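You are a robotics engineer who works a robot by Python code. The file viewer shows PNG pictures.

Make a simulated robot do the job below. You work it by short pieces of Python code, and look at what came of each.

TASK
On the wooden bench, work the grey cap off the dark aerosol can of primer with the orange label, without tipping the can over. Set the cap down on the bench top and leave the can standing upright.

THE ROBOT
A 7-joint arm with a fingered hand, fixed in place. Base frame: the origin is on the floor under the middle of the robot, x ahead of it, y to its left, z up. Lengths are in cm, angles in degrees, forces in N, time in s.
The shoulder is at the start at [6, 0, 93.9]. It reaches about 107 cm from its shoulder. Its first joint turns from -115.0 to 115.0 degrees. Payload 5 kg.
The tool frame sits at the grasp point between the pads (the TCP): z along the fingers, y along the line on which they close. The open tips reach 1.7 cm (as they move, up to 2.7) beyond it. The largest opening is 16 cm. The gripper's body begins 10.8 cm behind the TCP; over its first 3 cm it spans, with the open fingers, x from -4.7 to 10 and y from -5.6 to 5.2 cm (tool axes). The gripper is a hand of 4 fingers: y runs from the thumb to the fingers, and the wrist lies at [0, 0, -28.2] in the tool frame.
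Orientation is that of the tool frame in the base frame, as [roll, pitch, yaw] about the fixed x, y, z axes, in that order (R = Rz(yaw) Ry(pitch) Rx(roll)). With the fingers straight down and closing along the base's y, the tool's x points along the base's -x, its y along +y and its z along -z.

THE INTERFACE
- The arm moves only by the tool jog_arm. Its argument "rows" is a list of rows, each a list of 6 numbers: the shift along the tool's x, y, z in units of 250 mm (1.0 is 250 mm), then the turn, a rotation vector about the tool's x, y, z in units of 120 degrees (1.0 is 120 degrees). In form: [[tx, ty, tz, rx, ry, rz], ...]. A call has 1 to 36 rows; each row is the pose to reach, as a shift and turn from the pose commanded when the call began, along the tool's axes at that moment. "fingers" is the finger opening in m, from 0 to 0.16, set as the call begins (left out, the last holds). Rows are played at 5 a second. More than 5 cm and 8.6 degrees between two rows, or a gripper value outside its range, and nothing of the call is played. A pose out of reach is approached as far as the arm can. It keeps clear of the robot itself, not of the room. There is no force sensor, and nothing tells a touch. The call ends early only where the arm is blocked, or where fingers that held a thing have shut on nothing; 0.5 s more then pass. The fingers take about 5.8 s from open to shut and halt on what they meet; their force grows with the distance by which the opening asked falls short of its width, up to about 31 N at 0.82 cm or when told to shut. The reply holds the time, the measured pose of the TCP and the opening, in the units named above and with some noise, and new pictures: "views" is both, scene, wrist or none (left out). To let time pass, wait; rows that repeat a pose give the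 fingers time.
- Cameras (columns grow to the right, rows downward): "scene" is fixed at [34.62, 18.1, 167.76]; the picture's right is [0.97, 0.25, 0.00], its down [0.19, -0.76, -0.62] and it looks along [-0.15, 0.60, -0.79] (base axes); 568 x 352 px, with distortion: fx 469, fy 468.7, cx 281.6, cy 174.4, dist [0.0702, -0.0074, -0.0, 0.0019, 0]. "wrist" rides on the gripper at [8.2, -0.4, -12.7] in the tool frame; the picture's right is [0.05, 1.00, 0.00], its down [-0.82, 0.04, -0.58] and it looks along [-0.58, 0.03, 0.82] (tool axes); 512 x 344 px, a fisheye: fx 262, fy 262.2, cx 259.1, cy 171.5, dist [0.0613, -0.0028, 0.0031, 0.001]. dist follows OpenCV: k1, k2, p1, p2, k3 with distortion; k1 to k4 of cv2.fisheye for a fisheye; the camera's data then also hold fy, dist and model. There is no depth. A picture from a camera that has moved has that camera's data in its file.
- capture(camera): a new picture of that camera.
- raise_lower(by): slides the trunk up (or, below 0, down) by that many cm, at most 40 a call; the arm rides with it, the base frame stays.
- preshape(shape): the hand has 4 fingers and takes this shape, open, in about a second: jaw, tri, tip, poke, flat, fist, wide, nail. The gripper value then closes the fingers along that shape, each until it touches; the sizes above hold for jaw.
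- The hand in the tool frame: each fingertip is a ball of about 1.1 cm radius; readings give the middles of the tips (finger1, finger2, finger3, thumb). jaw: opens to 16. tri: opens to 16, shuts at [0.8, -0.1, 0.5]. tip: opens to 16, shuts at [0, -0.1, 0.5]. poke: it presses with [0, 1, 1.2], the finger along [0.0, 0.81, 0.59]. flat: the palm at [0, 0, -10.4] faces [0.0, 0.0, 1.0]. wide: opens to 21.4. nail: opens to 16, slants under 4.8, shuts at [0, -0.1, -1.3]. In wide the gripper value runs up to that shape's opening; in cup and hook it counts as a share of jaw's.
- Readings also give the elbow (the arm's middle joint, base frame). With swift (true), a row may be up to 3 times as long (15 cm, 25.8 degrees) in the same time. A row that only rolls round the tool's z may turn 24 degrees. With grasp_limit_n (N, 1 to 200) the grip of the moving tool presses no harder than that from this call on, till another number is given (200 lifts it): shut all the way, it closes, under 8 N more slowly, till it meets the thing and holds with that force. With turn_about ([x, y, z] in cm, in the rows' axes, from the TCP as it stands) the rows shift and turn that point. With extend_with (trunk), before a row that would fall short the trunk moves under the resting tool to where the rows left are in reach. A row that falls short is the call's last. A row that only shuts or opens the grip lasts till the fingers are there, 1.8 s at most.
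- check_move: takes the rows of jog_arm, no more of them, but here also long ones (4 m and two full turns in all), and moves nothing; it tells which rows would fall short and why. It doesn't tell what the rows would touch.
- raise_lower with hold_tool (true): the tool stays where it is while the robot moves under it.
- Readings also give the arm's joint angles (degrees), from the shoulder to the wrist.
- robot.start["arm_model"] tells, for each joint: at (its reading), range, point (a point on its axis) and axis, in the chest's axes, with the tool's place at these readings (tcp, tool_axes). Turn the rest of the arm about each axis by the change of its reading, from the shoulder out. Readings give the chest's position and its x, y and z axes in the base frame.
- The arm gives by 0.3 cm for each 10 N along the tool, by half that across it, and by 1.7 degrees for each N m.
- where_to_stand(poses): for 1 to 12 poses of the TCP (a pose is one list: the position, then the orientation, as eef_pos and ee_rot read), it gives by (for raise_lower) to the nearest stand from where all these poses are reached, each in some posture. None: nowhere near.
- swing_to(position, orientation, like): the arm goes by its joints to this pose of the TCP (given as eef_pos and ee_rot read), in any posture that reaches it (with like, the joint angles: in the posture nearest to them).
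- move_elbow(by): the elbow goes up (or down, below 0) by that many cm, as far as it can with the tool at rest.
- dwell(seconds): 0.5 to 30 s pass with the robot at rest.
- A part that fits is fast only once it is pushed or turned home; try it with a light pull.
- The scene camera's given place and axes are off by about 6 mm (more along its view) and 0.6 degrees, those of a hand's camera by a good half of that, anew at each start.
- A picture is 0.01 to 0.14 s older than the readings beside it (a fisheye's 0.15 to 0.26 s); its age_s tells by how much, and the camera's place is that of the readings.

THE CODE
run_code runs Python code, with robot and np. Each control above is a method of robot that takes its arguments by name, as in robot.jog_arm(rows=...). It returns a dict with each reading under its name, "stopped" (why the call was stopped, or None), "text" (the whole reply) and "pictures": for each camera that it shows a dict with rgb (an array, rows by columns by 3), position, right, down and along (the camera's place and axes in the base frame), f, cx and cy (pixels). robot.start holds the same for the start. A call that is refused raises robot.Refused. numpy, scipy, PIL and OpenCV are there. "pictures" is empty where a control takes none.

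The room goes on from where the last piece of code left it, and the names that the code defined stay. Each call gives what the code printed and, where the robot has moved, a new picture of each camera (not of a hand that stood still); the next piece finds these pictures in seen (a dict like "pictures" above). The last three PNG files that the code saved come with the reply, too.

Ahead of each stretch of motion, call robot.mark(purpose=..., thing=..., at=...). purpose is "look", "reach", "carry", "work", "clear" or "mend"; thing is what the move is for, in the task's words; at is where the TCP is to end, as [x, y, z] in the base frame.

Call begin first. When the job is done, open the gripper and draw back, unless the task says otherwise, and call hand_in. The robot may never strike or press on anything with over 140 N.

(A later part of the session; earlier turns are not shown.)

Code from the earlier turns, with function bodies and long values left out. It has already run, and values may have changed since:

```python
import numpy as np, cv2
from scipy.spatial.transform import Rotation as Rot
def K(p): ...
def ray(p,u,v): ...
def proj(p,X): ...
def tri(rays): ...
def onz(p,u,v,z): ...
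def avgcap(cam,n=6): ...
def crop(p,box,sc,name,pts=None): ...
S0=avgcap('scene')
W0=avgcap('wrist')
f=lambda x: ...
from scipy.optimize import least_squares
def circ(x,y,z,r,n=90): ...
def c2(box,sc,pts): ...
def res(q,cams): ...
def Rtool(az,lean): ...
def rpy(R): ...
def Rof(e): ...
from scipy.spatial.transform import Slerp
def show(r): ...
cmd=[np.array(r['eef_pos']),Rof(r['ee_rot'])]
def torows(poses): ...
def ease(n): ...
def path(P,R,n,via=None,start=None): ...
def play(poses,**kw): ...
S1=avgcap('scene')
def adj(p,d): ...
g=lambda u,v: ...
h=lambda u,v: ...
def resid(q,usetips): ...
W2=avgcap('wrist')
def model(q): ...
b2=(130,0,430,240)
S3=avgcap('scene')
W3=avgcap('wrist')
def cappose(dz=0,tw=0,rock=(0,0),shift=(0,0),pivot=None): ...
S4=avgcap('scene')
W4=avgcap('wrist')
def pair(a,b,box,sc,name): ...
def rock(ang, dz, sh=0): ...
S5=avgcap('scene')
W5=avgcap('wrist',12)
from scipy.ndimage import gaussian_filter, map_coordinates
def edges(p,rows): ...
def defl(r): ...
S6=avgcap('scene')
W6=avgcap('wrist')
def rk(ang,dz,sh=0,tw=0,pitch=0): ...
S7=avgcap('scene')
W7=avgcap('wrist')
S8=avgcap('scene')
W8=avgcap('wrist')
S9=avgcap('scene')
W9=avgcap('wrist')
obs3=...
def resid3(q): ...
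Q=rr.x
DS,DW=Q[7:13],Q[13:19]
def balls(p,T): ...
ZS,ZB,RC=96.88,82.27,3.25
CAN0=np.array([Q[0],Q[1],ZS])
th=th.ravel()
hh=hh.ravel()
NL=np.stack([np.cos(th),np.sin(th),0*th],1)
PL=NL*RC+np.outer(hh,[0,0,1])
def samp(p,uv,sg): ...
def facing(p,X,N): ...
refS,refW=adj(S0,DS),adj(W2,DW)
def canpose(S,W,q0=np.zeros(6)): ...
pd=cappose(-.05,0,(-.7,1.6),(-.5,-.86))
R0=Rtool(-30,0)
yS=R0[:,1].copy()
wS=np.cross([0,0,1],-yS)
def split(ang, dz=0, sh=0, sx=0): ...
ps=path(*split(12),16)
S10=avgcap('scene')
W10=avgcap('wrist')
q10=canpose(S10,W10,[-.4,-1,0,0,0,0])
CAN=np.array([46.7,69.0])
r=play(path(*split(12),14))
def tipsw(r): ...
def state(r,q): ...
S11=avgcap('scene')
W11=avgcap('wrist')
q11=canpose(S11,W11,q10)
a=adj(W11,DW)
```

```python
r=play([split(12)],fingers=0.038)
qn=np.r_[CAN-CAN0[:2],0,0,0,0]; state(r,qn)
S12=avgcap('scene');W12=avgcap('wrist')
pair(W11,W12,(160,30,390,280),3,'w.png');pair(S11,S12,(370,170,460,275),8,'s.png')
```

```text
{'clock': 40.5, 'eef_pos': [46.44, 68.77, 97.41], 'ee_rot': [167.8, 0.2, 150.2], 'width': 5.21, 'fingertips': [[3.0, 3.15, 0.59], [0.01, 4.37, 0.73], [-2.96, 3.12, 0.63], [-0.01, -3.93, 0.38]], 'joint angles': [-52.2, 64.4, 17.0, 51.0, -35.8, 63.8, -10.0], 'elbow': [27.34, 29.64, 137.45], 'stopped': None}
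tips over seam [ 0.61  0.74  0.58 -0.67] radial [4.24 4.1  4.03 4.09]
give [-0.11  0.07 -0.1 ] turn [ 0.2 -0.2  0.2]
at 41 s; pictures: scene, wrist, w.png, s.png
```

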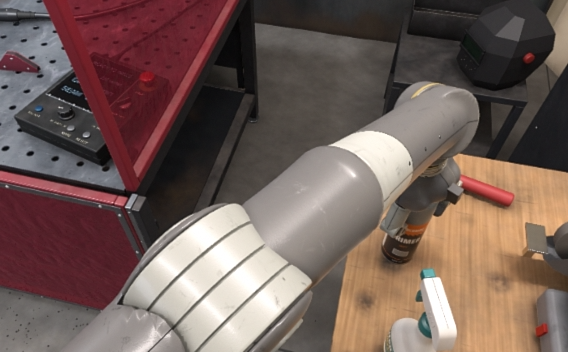

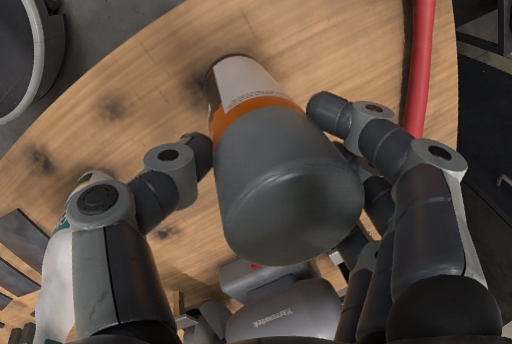

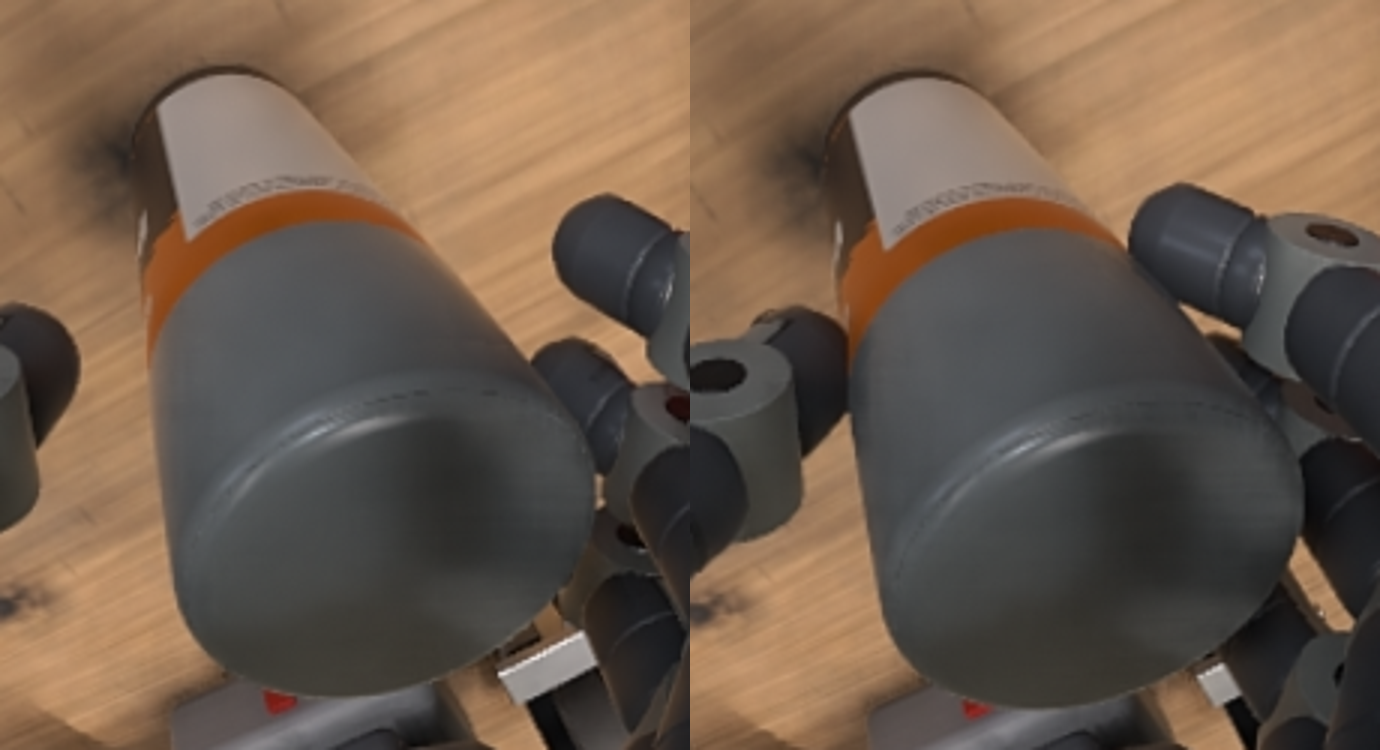

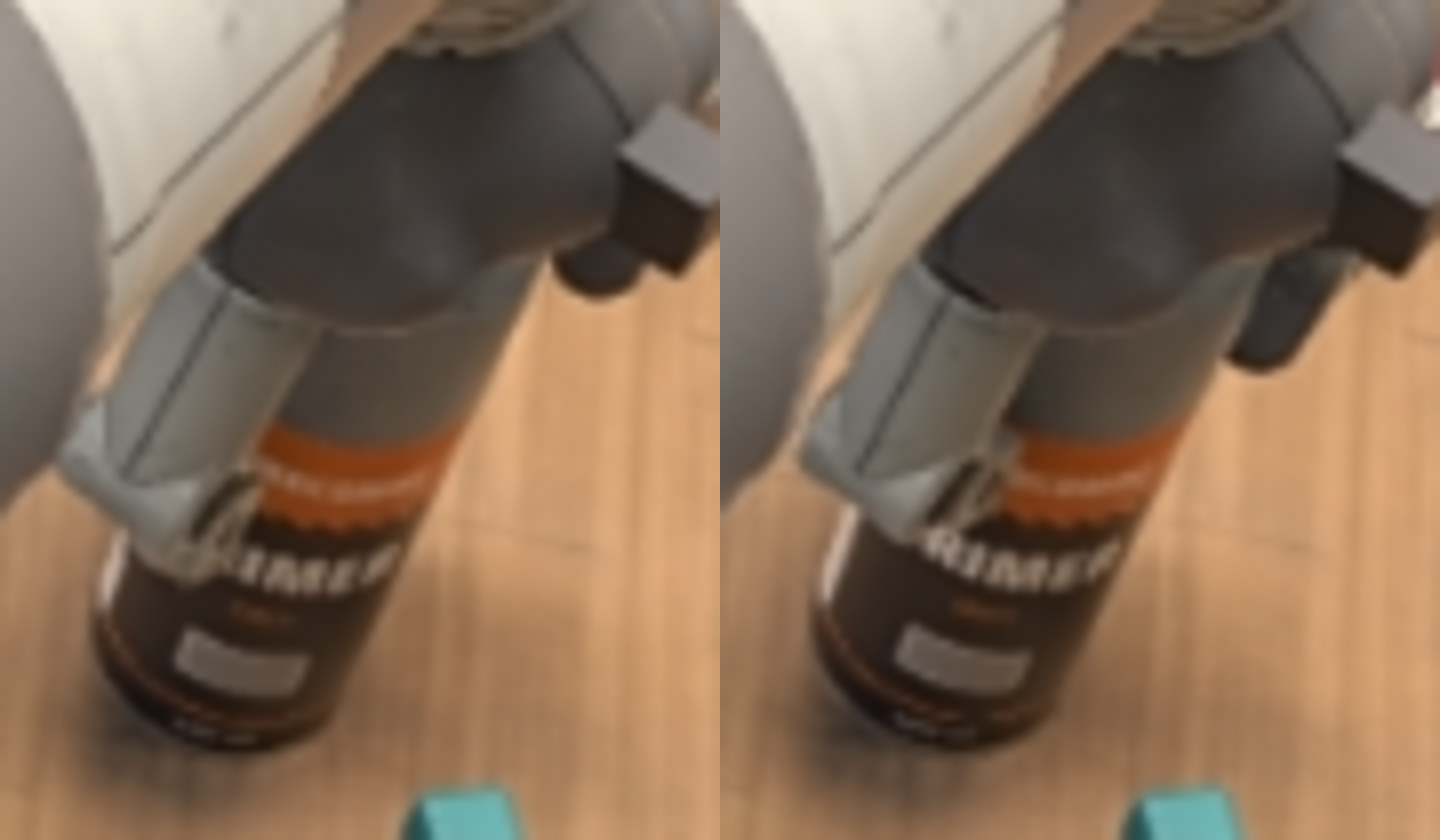

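```python
ps=[split(12+14*s,-.85*min(1,(s*2.2))**.8,-.2*s) for s in ease(12)]
robot.mark(purpose='work',thing='grey cap of the primer can',at=ps[-1][0].round(1).tolist())
r=play(ps); state(r,qn)
S13=avgcap('scene');W13=avgcap('wrist')
pair(W12,W13,(160,30,390,280),3,'w.png');pair(S11,S13,(370,170,460,275),8,'s.png')
```

```text
{'clock': 43.2, 'eef_pos': [46.29, 68.61, 97.46], 'ee_rot': [154.9, -0.3, 150.0], 'width': 5.01, 'fingertips': [[3.04, 3.03, 0.63], [-0.01, 4.37, 0.72], [-3.0, 2.97, 0.62], [0.1, -3.49, 0.22]], 'joint angles': [-49.6, 55.8, 16.7, 71.8, -33.0, 35.0, 5.5], 'elbow': [27.11, 26.75, 142.64], 'stopped': None}
tips over seam [ 1.31  1.78  1.26 -1.1 ] radial [4.04 3.72 3.73 3.62]
give [-0.16 -0.25  0.91] turn [-0.9  0.3  0. ]
at 43 s; pictures: scene, wrist, w.png, s.png
```

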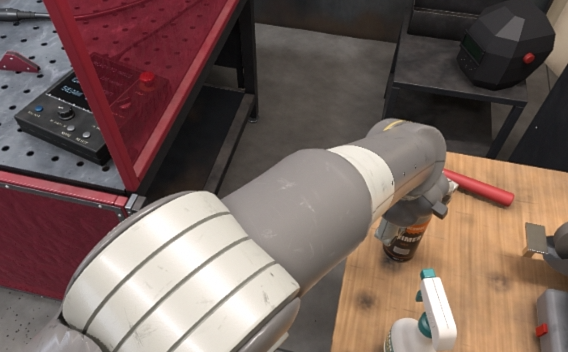

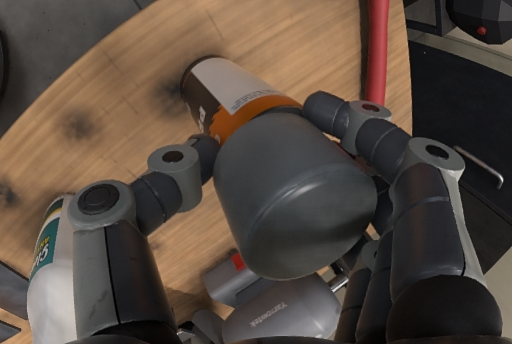

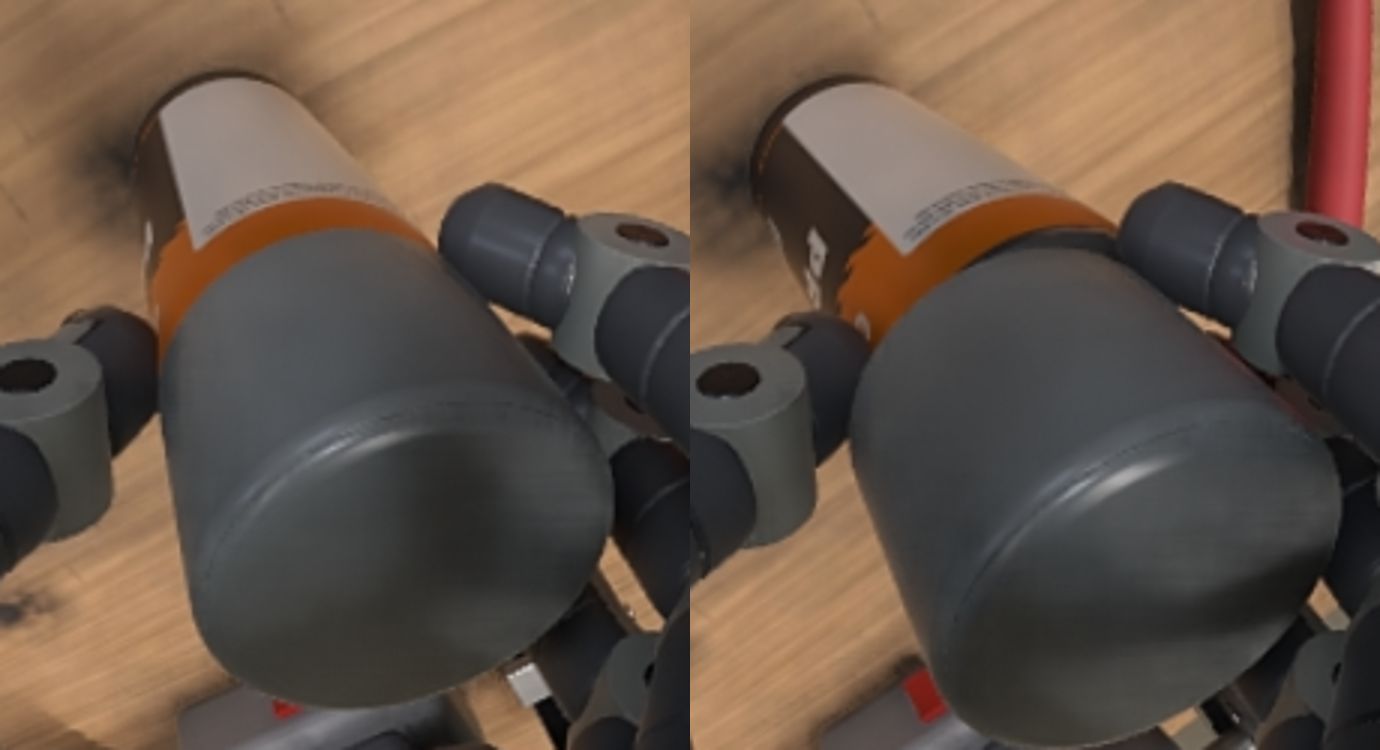

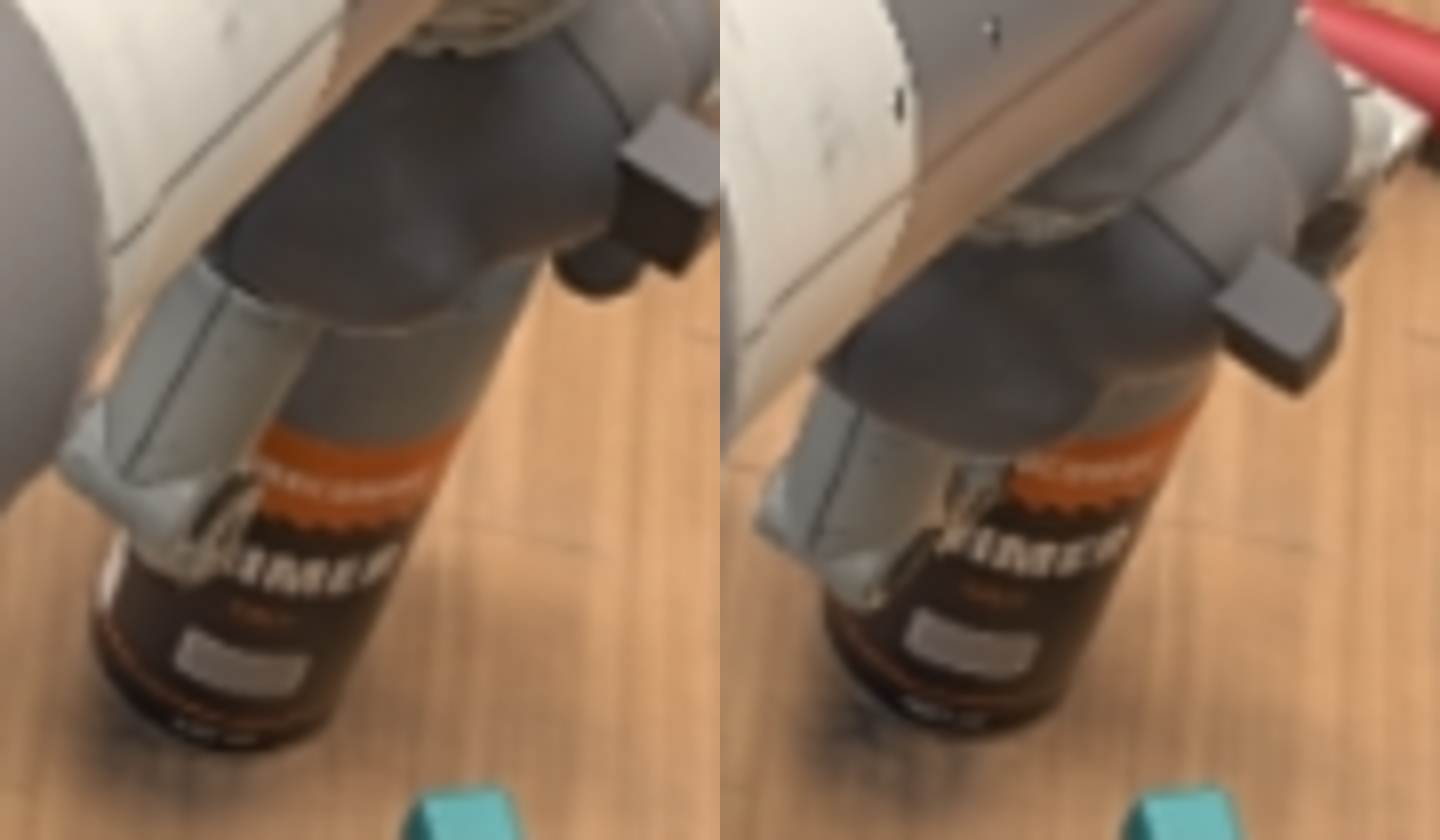

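```python
ps=[split(26-1*s,-.85+.85*s,-.2+.4*s) for s in (.15,.55,1)]+[split(25,0,.2)]*4
robot.mark(purpose='reach',thing='loosened grey cap',at=split(10,2.6)[0].round(1).tolist())
r=play(ps,fingers=0.096); state(r,qn)
S14=avgcap('scene');W14=avgcap('wrist')
pair(W13,W14,(160,30,400,290),3,'w.png');pair(S11,S14,(370,170,460,275),8,'s.png')
```

```text
{'clock': 45.4, 'eef_pos': [46.42, 68.64, 97.32], 'ee_rot': [154.9, -0.3, 150.1], 'width': 9.57, 'fingertips': [[3.0, 5.76, 0.65], [0.03, 5.88, 0.61], [-2.99, 5.86, 0.64], [-0.02, -6.02, 0.36]], 'joint angles': [-49.5, 55.5, 16.6, 72.4, -32.9, 34.5, 5.7], 'elbow': [27.22, 26.64, 142.4], 'stopped': None}
tips over seam [ 2.31  2.38  2.33 -2.44] radial [5.89 5.13 5.91 5.75]
give [-0.06  0.23 -0.09] turn [0.1 0.3 0.1]
at 45 s; pictures: scene, wrist, w.png, s.png
```

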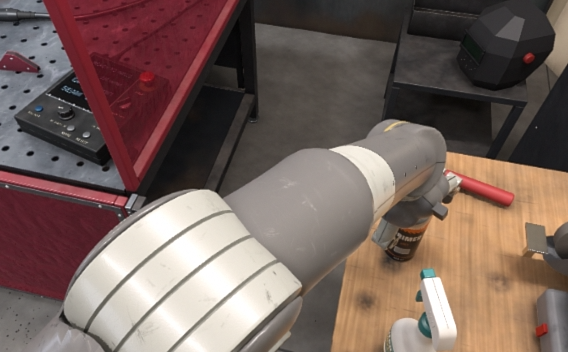

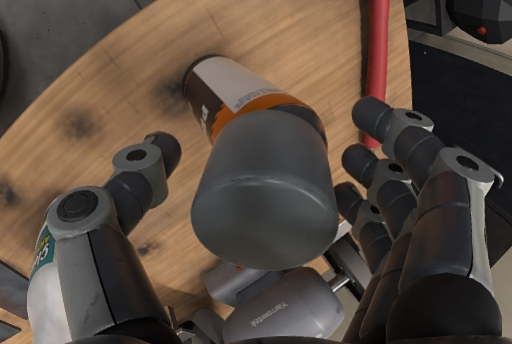

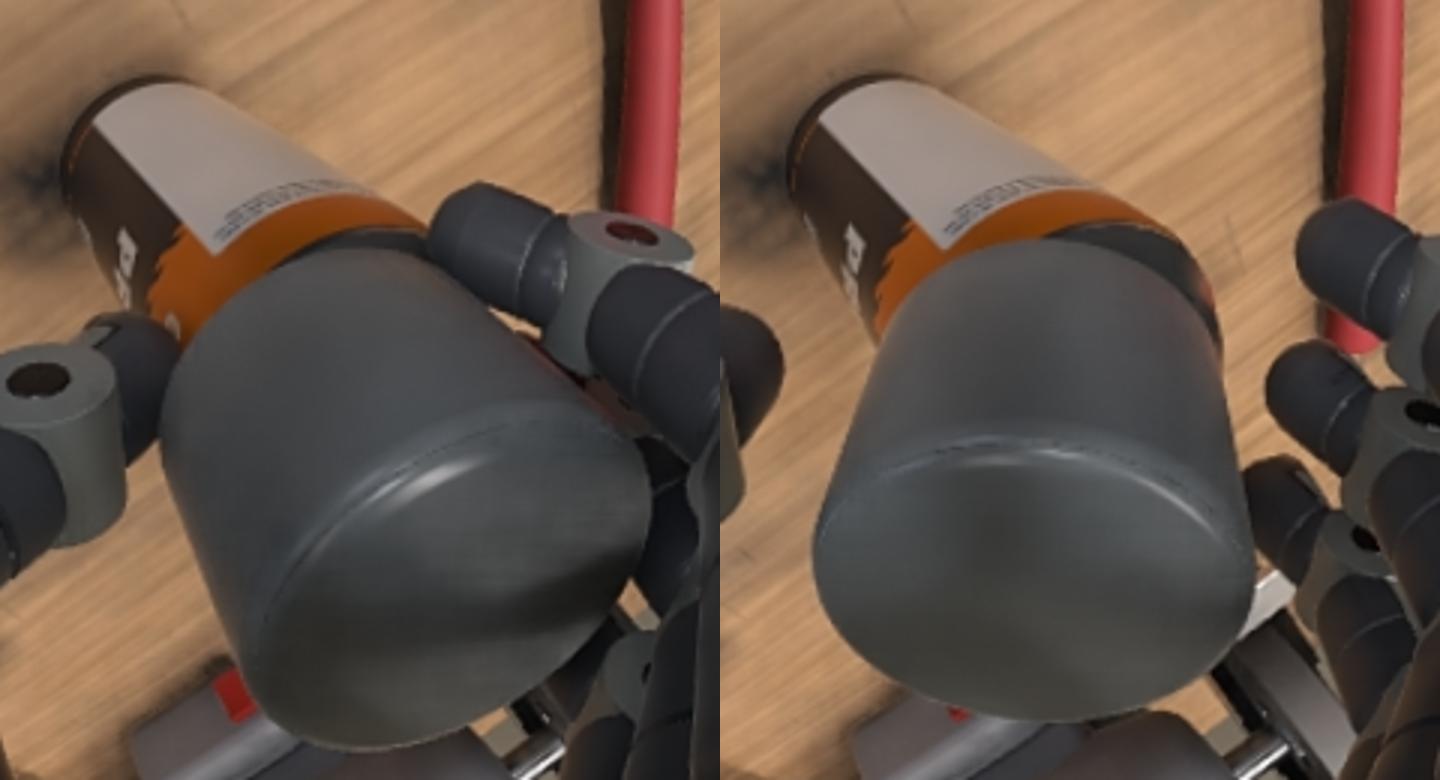

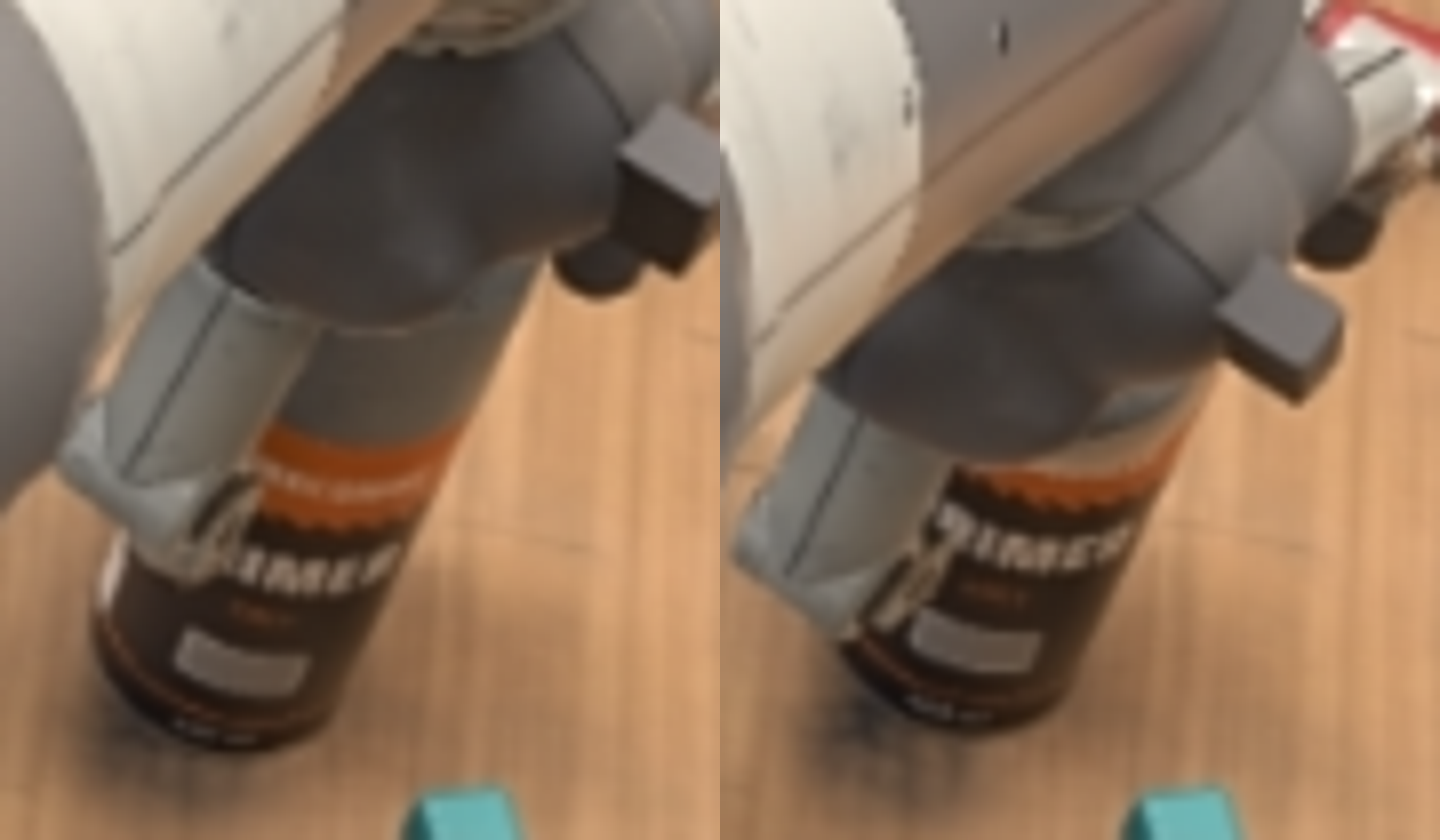

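```python
W14=avgcap('wrist',16)
b4=(170,45,360,285);crop(W14,b4,6,'w.png')
```

```text
at 45 s; pictures: w.png
```

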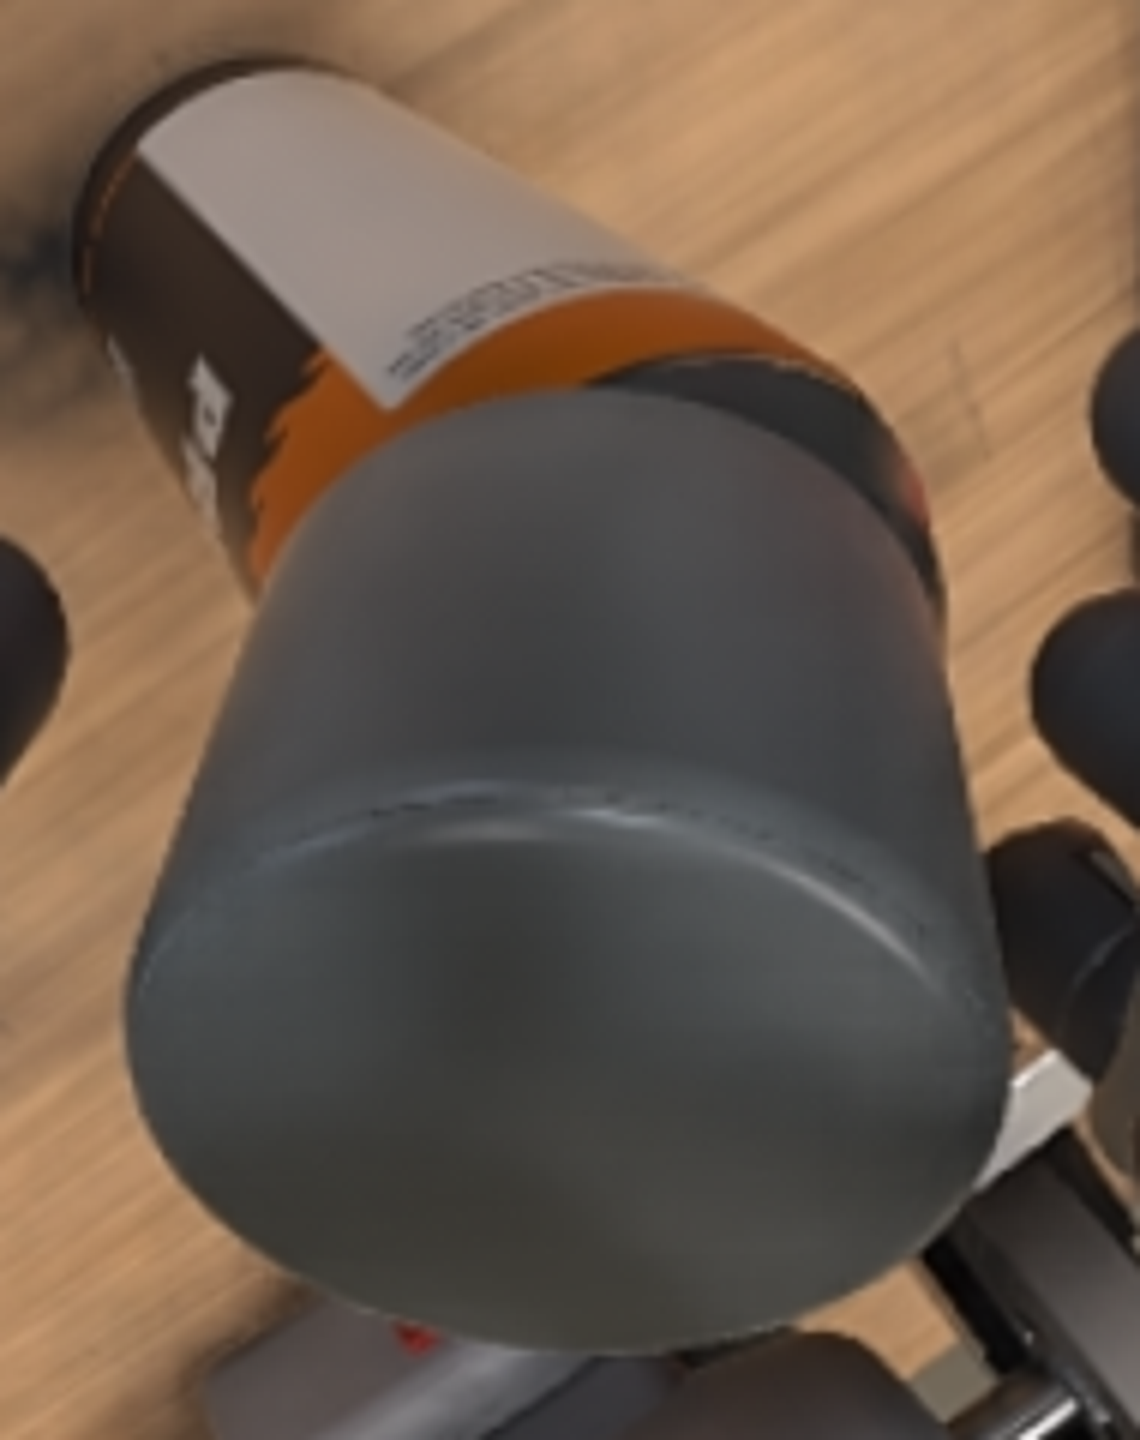

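```python
HC=Q[2]-Q[3]
def fitcap(p,lip,top,side,q0):
    a=adj(p,DW)
    def e(q):
        ax=Rot.from_rotvec([q[3],q[4],0],degrees=True).apply([0,0,1]); out=[]
        for pts,hh_,rad in ((lip,0,3.25),(top,HC,3.22)):
            c=q[:3]+hh_*ax
            for u,v in pts:
                o,d=ray(a,u,v); X=o+d*((c-o)@ax)/(d@ax); out.append(np.linalg.norm(X-c)-rad)
        for u,v in side:
            o,d=ray(a,u,v); n=np.cross(d,ax); out.append(abs((q[:3]-o)@n)/np.linalg.norm(n)-3.25)
        return out
    rr=least_squares(e,q0); q=rr.x; ax=Rot.from_rotvec([q[3],q[4],0],degrees=True).apply([0,0,1])
    print('lip centre',q[:3].round(2),'axis',ax.round(3),'tilt',np.hypot(*q[3:]).round(1),'rms',np.std(rr.fun).round(3)); return q[:3],ax
print('check'); fitcap(W2,obs3[-1][2],obs3[-2][2],c2(b2,5,[(362,710),(903,720)]),[47,70,97,0,0])
cl,cax=fitcap(W14,c2(b4,6,[(283,545),(340,472),(410,425),(500,395),(590,388),(700,403),(800,448),(880,520),(925,595)]),
 c2(b4,6,[(124,1020),(145,1130),(210,1225),(320,1295),(460,1340),(600,1354),(740,1338),(870,1285),(970,1195),(1008,1080)]),
 c2(b4,6,[(228,680),(180,810),(955,745),(980,850)]),[46,68,97,22,-13])
a=adj(W14,DW)
pts=[onz(a,u,v,ZB) for u,v in c2(b4,6,[(73,270),(85,185),(125,118),(190,72),(260,57),(315,63)])]+[onz(a,u,v,ZS) for u,v in c2(b4,6,[(600,378),(680,355),(770,353),(850,390),(915,470),(942,590)])]
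CAN=least_squares(lambda c:[np.hypot(*(p[:2]-c))-3.25 for p in pts],CAN).x; print('can',CAN)
Rm=Rof(r['ee_rot']); print('in tool',Rm.T@(cl-r['eef_pos']),Rm.T@cax)
aS,aW=adj(S0,DS),adj(W0,DW)
print('nozzle',tri([ray(aS,f(1282),f(815)),ray(aW,f(695),f(965))]),'trigger',tri([ray(aS,f(1256),f(895)),ray(aW,f(680),f(893))]))
print([onz(aW,f(u),f(v),ZB).round(1) for u,v in [(608,708),(655,690),(706,696),(600,610)]])
print('sidebox',tri([ray(adj(S1,DS),*c2((300,60),5,[(675,180)])[0]),(lambda o,d,P,R,P1,R1:(P1+R1@R.T@(o-P),R1@R.T@d))(*ray(adj(S11,DS),*c2((340,130),6,[(690,378)])[0]),np.array([46.51,68.72,97.43]),Rof([167.8,0.1,150.1]),np.array([42.98,68.52,108.9]),Rof([179.9,19.9,-155.0]))])[0].__sub__([42.98,68.52,108.9])@Rof([179.9,19.9,-155.0]))
```

```text
check
lip centre [47.07 69.9  96.92] axis [-0.008  0.012  1.   ] tilt 0.8 rms 0.029
lip centre [46.37 69.01 97.29] axis [-0.185 -0.452  0.873] tilt 29.2 rms 0.03
can [46.84650297 69.97336917]
in tool [0.22916652 0.25058989 0.15047027] [-0.06067154 -0.06769993 -0.99585927]
nozzle (array([ 47.37721792,  50.83219859, 108.61147972]), [np.float64(0.030653740106612384), np.float64(0.030653740106597233)]) trigger (array([ 47.55386325,  49.38657195, 102.66269763]), [np.float64(0.10127897461367208), np.float64(0.10127897461369241)])
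[array([49.6, 40.4, 82.3]), array([46.5, 45.2, 82.3]), array([47. , 50. , 82.3]), array([36.6, 40.9, 82.3])]
sidebox [ -5.84388857  -0.10267891 -14.51204513]
at 45 s; pictures: none, as the robot has not moved
```

```python
def intool(p,r,u,v,x):
    o,d=ray(adj(p,DW),u,v);R=Rof(r['ee_rot']);o=R.T@(o-r['eef_pos']);d=R.T@d;return (o+d*(x-o[0])/d[0]).round(1)
J=[intool(W14,r,*k) for k in ((465,162,4.2),(413,116,4.1),(75,205,1.4),(136,155,1.3))];print(J)
def seg(a,b,rad,n=5): return [np.r_[np.array(a)*(1-t)+np.array(b)*t,rad] for t in np.linspace(0,1,n)]
H=[]
for x in (-3,0,3):
    ch=[[x,5.6,.6],[x,*J[1][1:]],[x,*J[0][1:]],[x,4,-10.8]]
    for a_,b_ in zip(ch,ch[1:]): H+=seg(a_,b_,1.4)
ch=[[0,-5.8,.4],[0,*J[3][1:]],[0,*J[2][1:]],[0,-4,-10.8]]
for a_,b_ in zip(ch,ch[1:]): H+=seg(a_,b_,1.6)
H+=seg([0,0,-14],[0,0,-17],6.3,2)+seg([0,0,-20],[0,0,-28.2],5)+seg([5,0,-15],[8.5,-.4,-13],2)+[[-6,0,-14.5,2]];H=np.array(H)
def clear(P,R,Hs=H):
    X=P+Hs[:,:3]@R.T
    dc=np.hypot(np.maximum(np.linalg.norm(X[:,:2]-CAN,axis=1)-3.25,0),np.maximum(X[:,2]-100.5,0))-Hs[:,3]
    lo,hi=np.array([46.3,39,82]),np.array([54,51.7,111]); db=np.linalg.norm(np.maximum(np.maximum(lo-X,X-hi),0),axis=1)-Hs[:,3]
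    return dc.min(),db.min()
for az in range(-50,100,10):
    o=[]
    for x in (41.5,43,44.5):
        best=max((min(clear(np.array([x,y,85.1])-.55*Rtool(az,15)[:,2],Rtool(az,15))),y) for y in np.arange(50,64,.5)); o.append((x,float(best[1]),float(round(best[0],1))))
    print(az,o)
```

```text
[array([ 4.2,  7.7, -5.4]), array([ 4.1,  7.7, -0.8]), array([ 1.4, -8.1, -5.7]), array([ 1.3, -6.8, -1.5])]
-50 [(41.5, 55.0, 2.0), (43, 55.5, 1.1), (44.5, 56.0, 0.9)]
-40 [(41.5, 55.5, 2.2), (43, 55.5, 1.2), (44.5, 56.0, 0.6)]
-30 [(41.5, 56.0, 2.5), (43, 56.0, 1.7), (44.5, 56.0, 0.9)]
-20 [(41.5, 56.0, 2.6), (43, 56.0, 2.0), (44.5, 56.0, 1.4)]
-10 [(41.5, 55.5, 2.5), (43, 56.0, 2.1), (44.5, 56.5, 1.2)]
0 [(41.5, 55.5, 2.7), (43, 56.0, 1.7), (44.5, 57.0, 0.2)]
10 [(41.5, 56.0, 2.2), (43, 57.0, 0.7), (44.5, 58.0, -0.6)]
20 [(41.5, 59.0, 1.5), (43, 59.5, 0.1), (44.5, 59.5, -1.2)]
30 [(41.5, 61.5, 1.3), (43, 61.0, 0.0), (44.5, 60.5, -0.6)]
40 [(41.5, 62.5, 2.1), (43, 61.5, 1.0), (44.5, 61.0, 0.0)]
50 [(41.5, 62.0, 2.3), (43, 62.0, 1.8), (44.5, 61.0, 1.1)]
60 [(41.5, 61.5, 2.7), (43, 61.5, 1.8), (44.5, 62.0, 1.3)]
70 [(41.5, 62.0, 2.5), (43, 62.0, 1.4), (44.5, 62.5, 0.8)]
80 [(41.5, 62.5, 2.1), (43, 63.0, 1.0), (44.5, 63.0, 0.3)]
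90 [(41.5, 63.5, 1.7), (43, 63.5, 0.8), (44.5, 63.5, -0.6)]
at 45 s; pictures: none, as the robot has not moved
```

```python
v=np.cross([0,0,1],cax); Qc=Rot.from_rotvec(v/np.linalg.norm(v)*np.arccos(cax[2])).as_matrix()
RG2=Qc@Rtool(-27,15); PG2=cl+2.8*cax-RG2@np.array([0,0,.55])+[0,0,.05]
robot.mark(purpose='reach',thing='loosened grey cap',at=PG2.round(1).tolist())
ps=path(PG2,RG2,7); print([np.round(clear(*p),1) for p in ps])
r=play(ps)
W15=avgcap('wrist',12); a=adj(W15,DW)
def capmodel(cl,cax):
    v=np.cross([0,0,1],cax); Qc=Rot.from_rotvec(v/np.linalg.norm(v)*np.arccos(cax[2])).as_matrix()
    return cl+np.vstack([circ(0,0,0,3.25),circ(0,0,HC,3.22)])@Qc.T
crop(W15,b2,4,'w.png',proj(a,np.vstack([capmodel(cl,cax),balls(a,tipsw(r))])))
```

```text
[array([-1.,  5.]), array([-1.2,  5.3]), array([-1.4,  5.6]), array([-0.7,  6.1]), array([-0.2,  6.3]), array([0. , 6.5]), array([0.2, 6.6])]
{'clock': 47.1, 'eef_pos': [45.67, 67.67, 100.23], 'ee_rot': [150.2, 10.8, 146.4], 'width': 9.57, 'fingertips': [[3.0, 5.76, 0.65], [0.03, 5.88, 0.61], [-2.99, 5.86, 0.64], [-0.02, -6.02, 0.36]], 'joint angles': [-64.1, 49.3, 0.3, 79.9, -40.1, 29.5, 24.2], 'elbow': [19.79, 28.6, 146.26], 'stopped': None}
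at 47 s; pictures: scene, wrist, w.png
```

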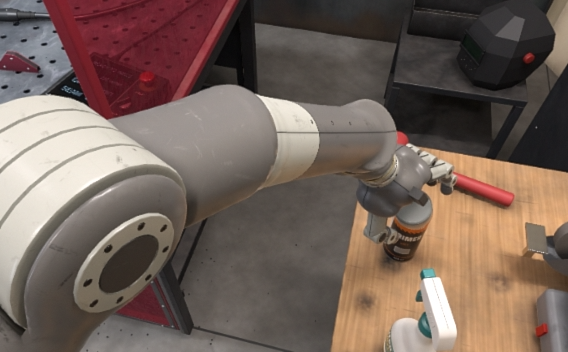

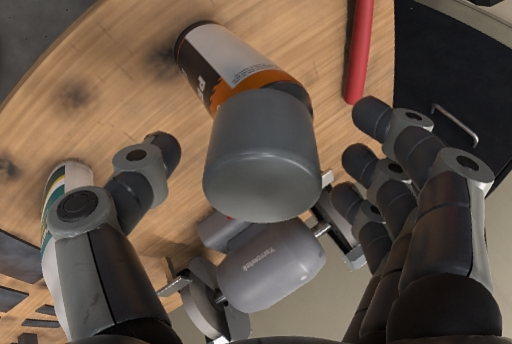

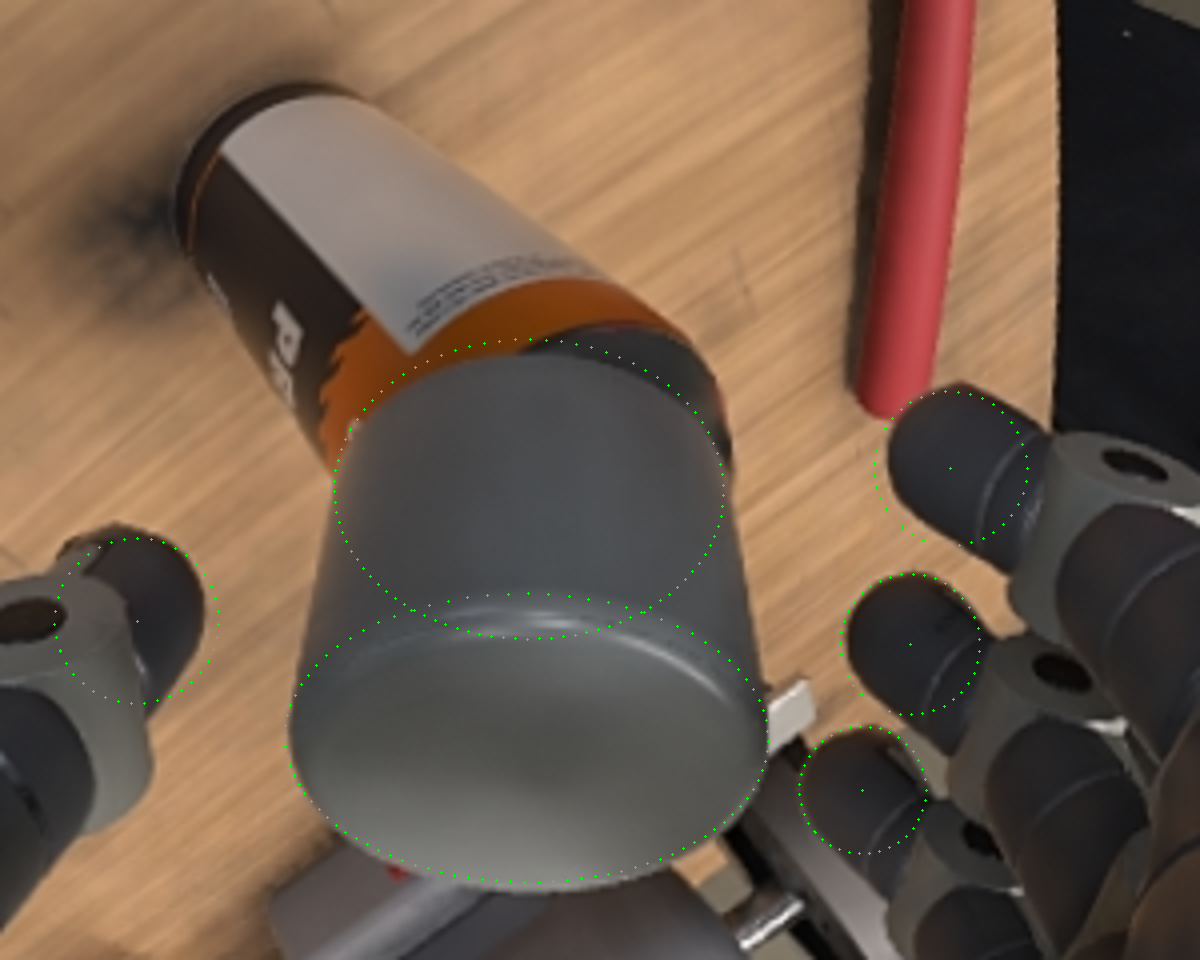

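```python
PG2=PG2-0.12*RG2[:,0]+0.05*RG2[:,1]
r=play([(PG2,RG2)]*11,fingers=0.0,grasp_limit_n=12)
W16=avgcap('wrist',12); crop(W16,b2,4,'w.png')
```

```text
{'clock': 49.8, 'eef_pos': [45.78, 67.69, 100.19], 'ee_rot': [150.2, 10.8, 146.4], 'width': 5.46, 'fingertips': [[3.0, 2.81, 0.56], [0.08, 4.1, 0.54], [-3.03, 2.97, 0.6], [-0.01, -4.43, 0.41]], 'joint angles': [-64.0, 49.4, 0.4, 79.8, -40.1, 29.6, 24.0], 'elbow': [19.93, 28.58, 145.9], 'stopped': None}
at 50 s; pictures: scene, wrist, w.png
```

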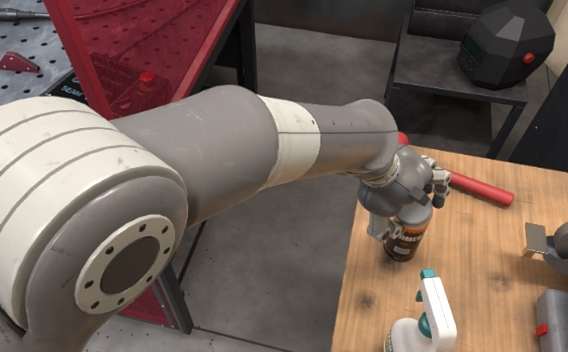

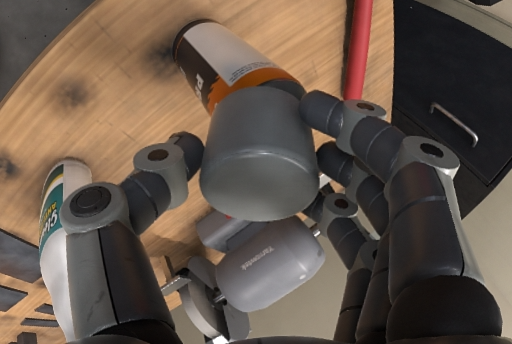

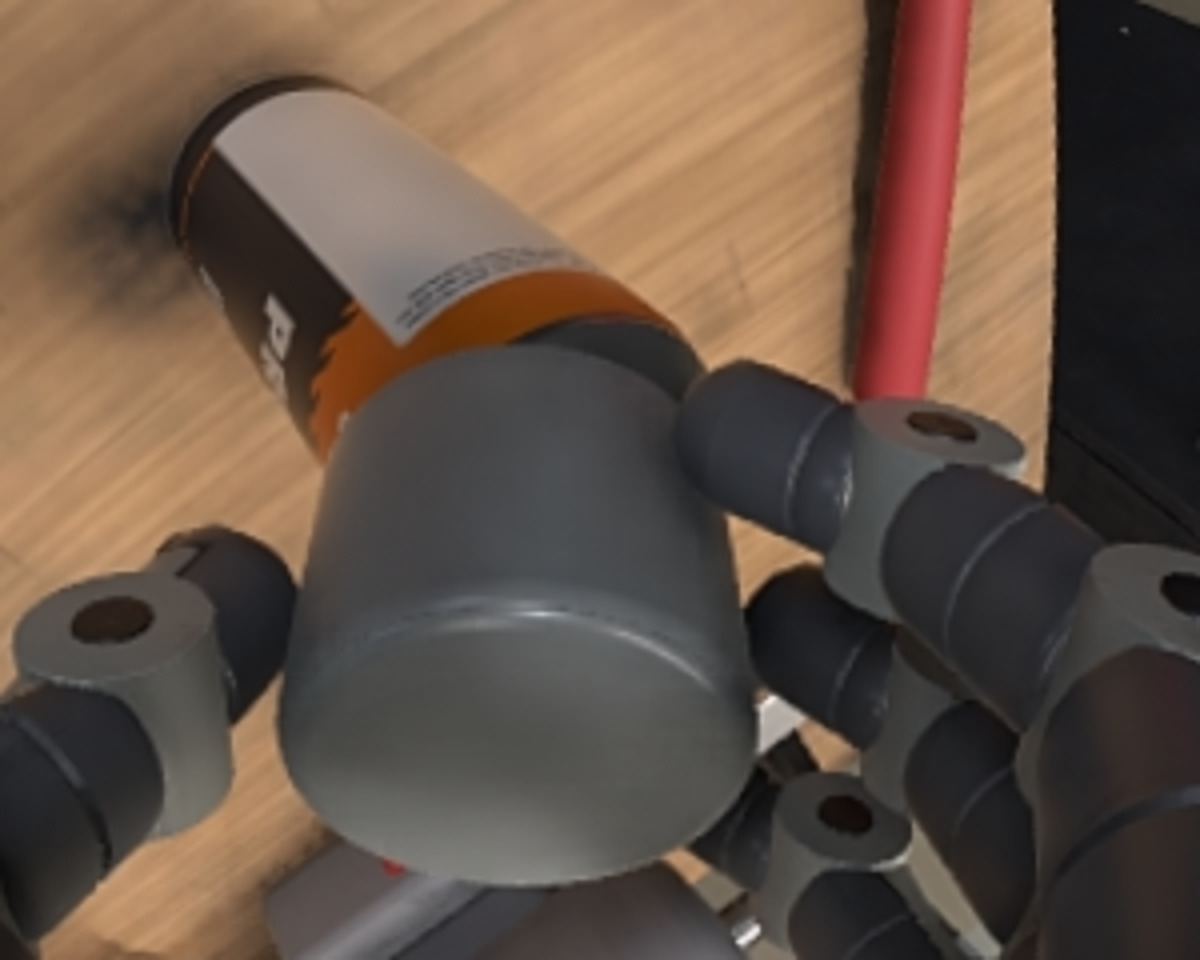

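```python
RP=Rtool(-25,15); PP=np.array([42,56,ZB+2.8])-.55*RP[:,2]
robot.mark(purpose='carry',thing='grey cap',at=PP.round(1).tolist())
sl=Slerp([0,1],Rot.from_matrix([RG2,RP]))
ps=[(PG2+[0,0,6*s],sl(.5*max(0,(s-.35)/.65)).as_matrix()) for s in ease(9)]
r=play(ps)
S17=avgcap('scene');W17=avgcap('wrist',12); crop(W17,b2,5,'w.png'); pair(S11,S17,(370,170,460,275),8,'s.png')
```

```text
{'clock': 51.8, 'eef_pos': [45.81, 67.57, 106.2], 'ee_rot': [165.1, 13.2, 150.5], 'width': 5.26, 'fingertips': [[2.96, 2.75, 0.54], [-0.08, 3.86, 0.56], [-2.99, 2.87, 0.56], [0.03, -4.28, 0.44]], 'joint angles': [-61.4, 53.2, 6.1, 59.0, -40.5, 64.9, -4.5], 'elbow': [21.46, 29.53, 143.69], 'stopped': None}
at 52 s; pictures: scene, wrist, w.png, s.png
```

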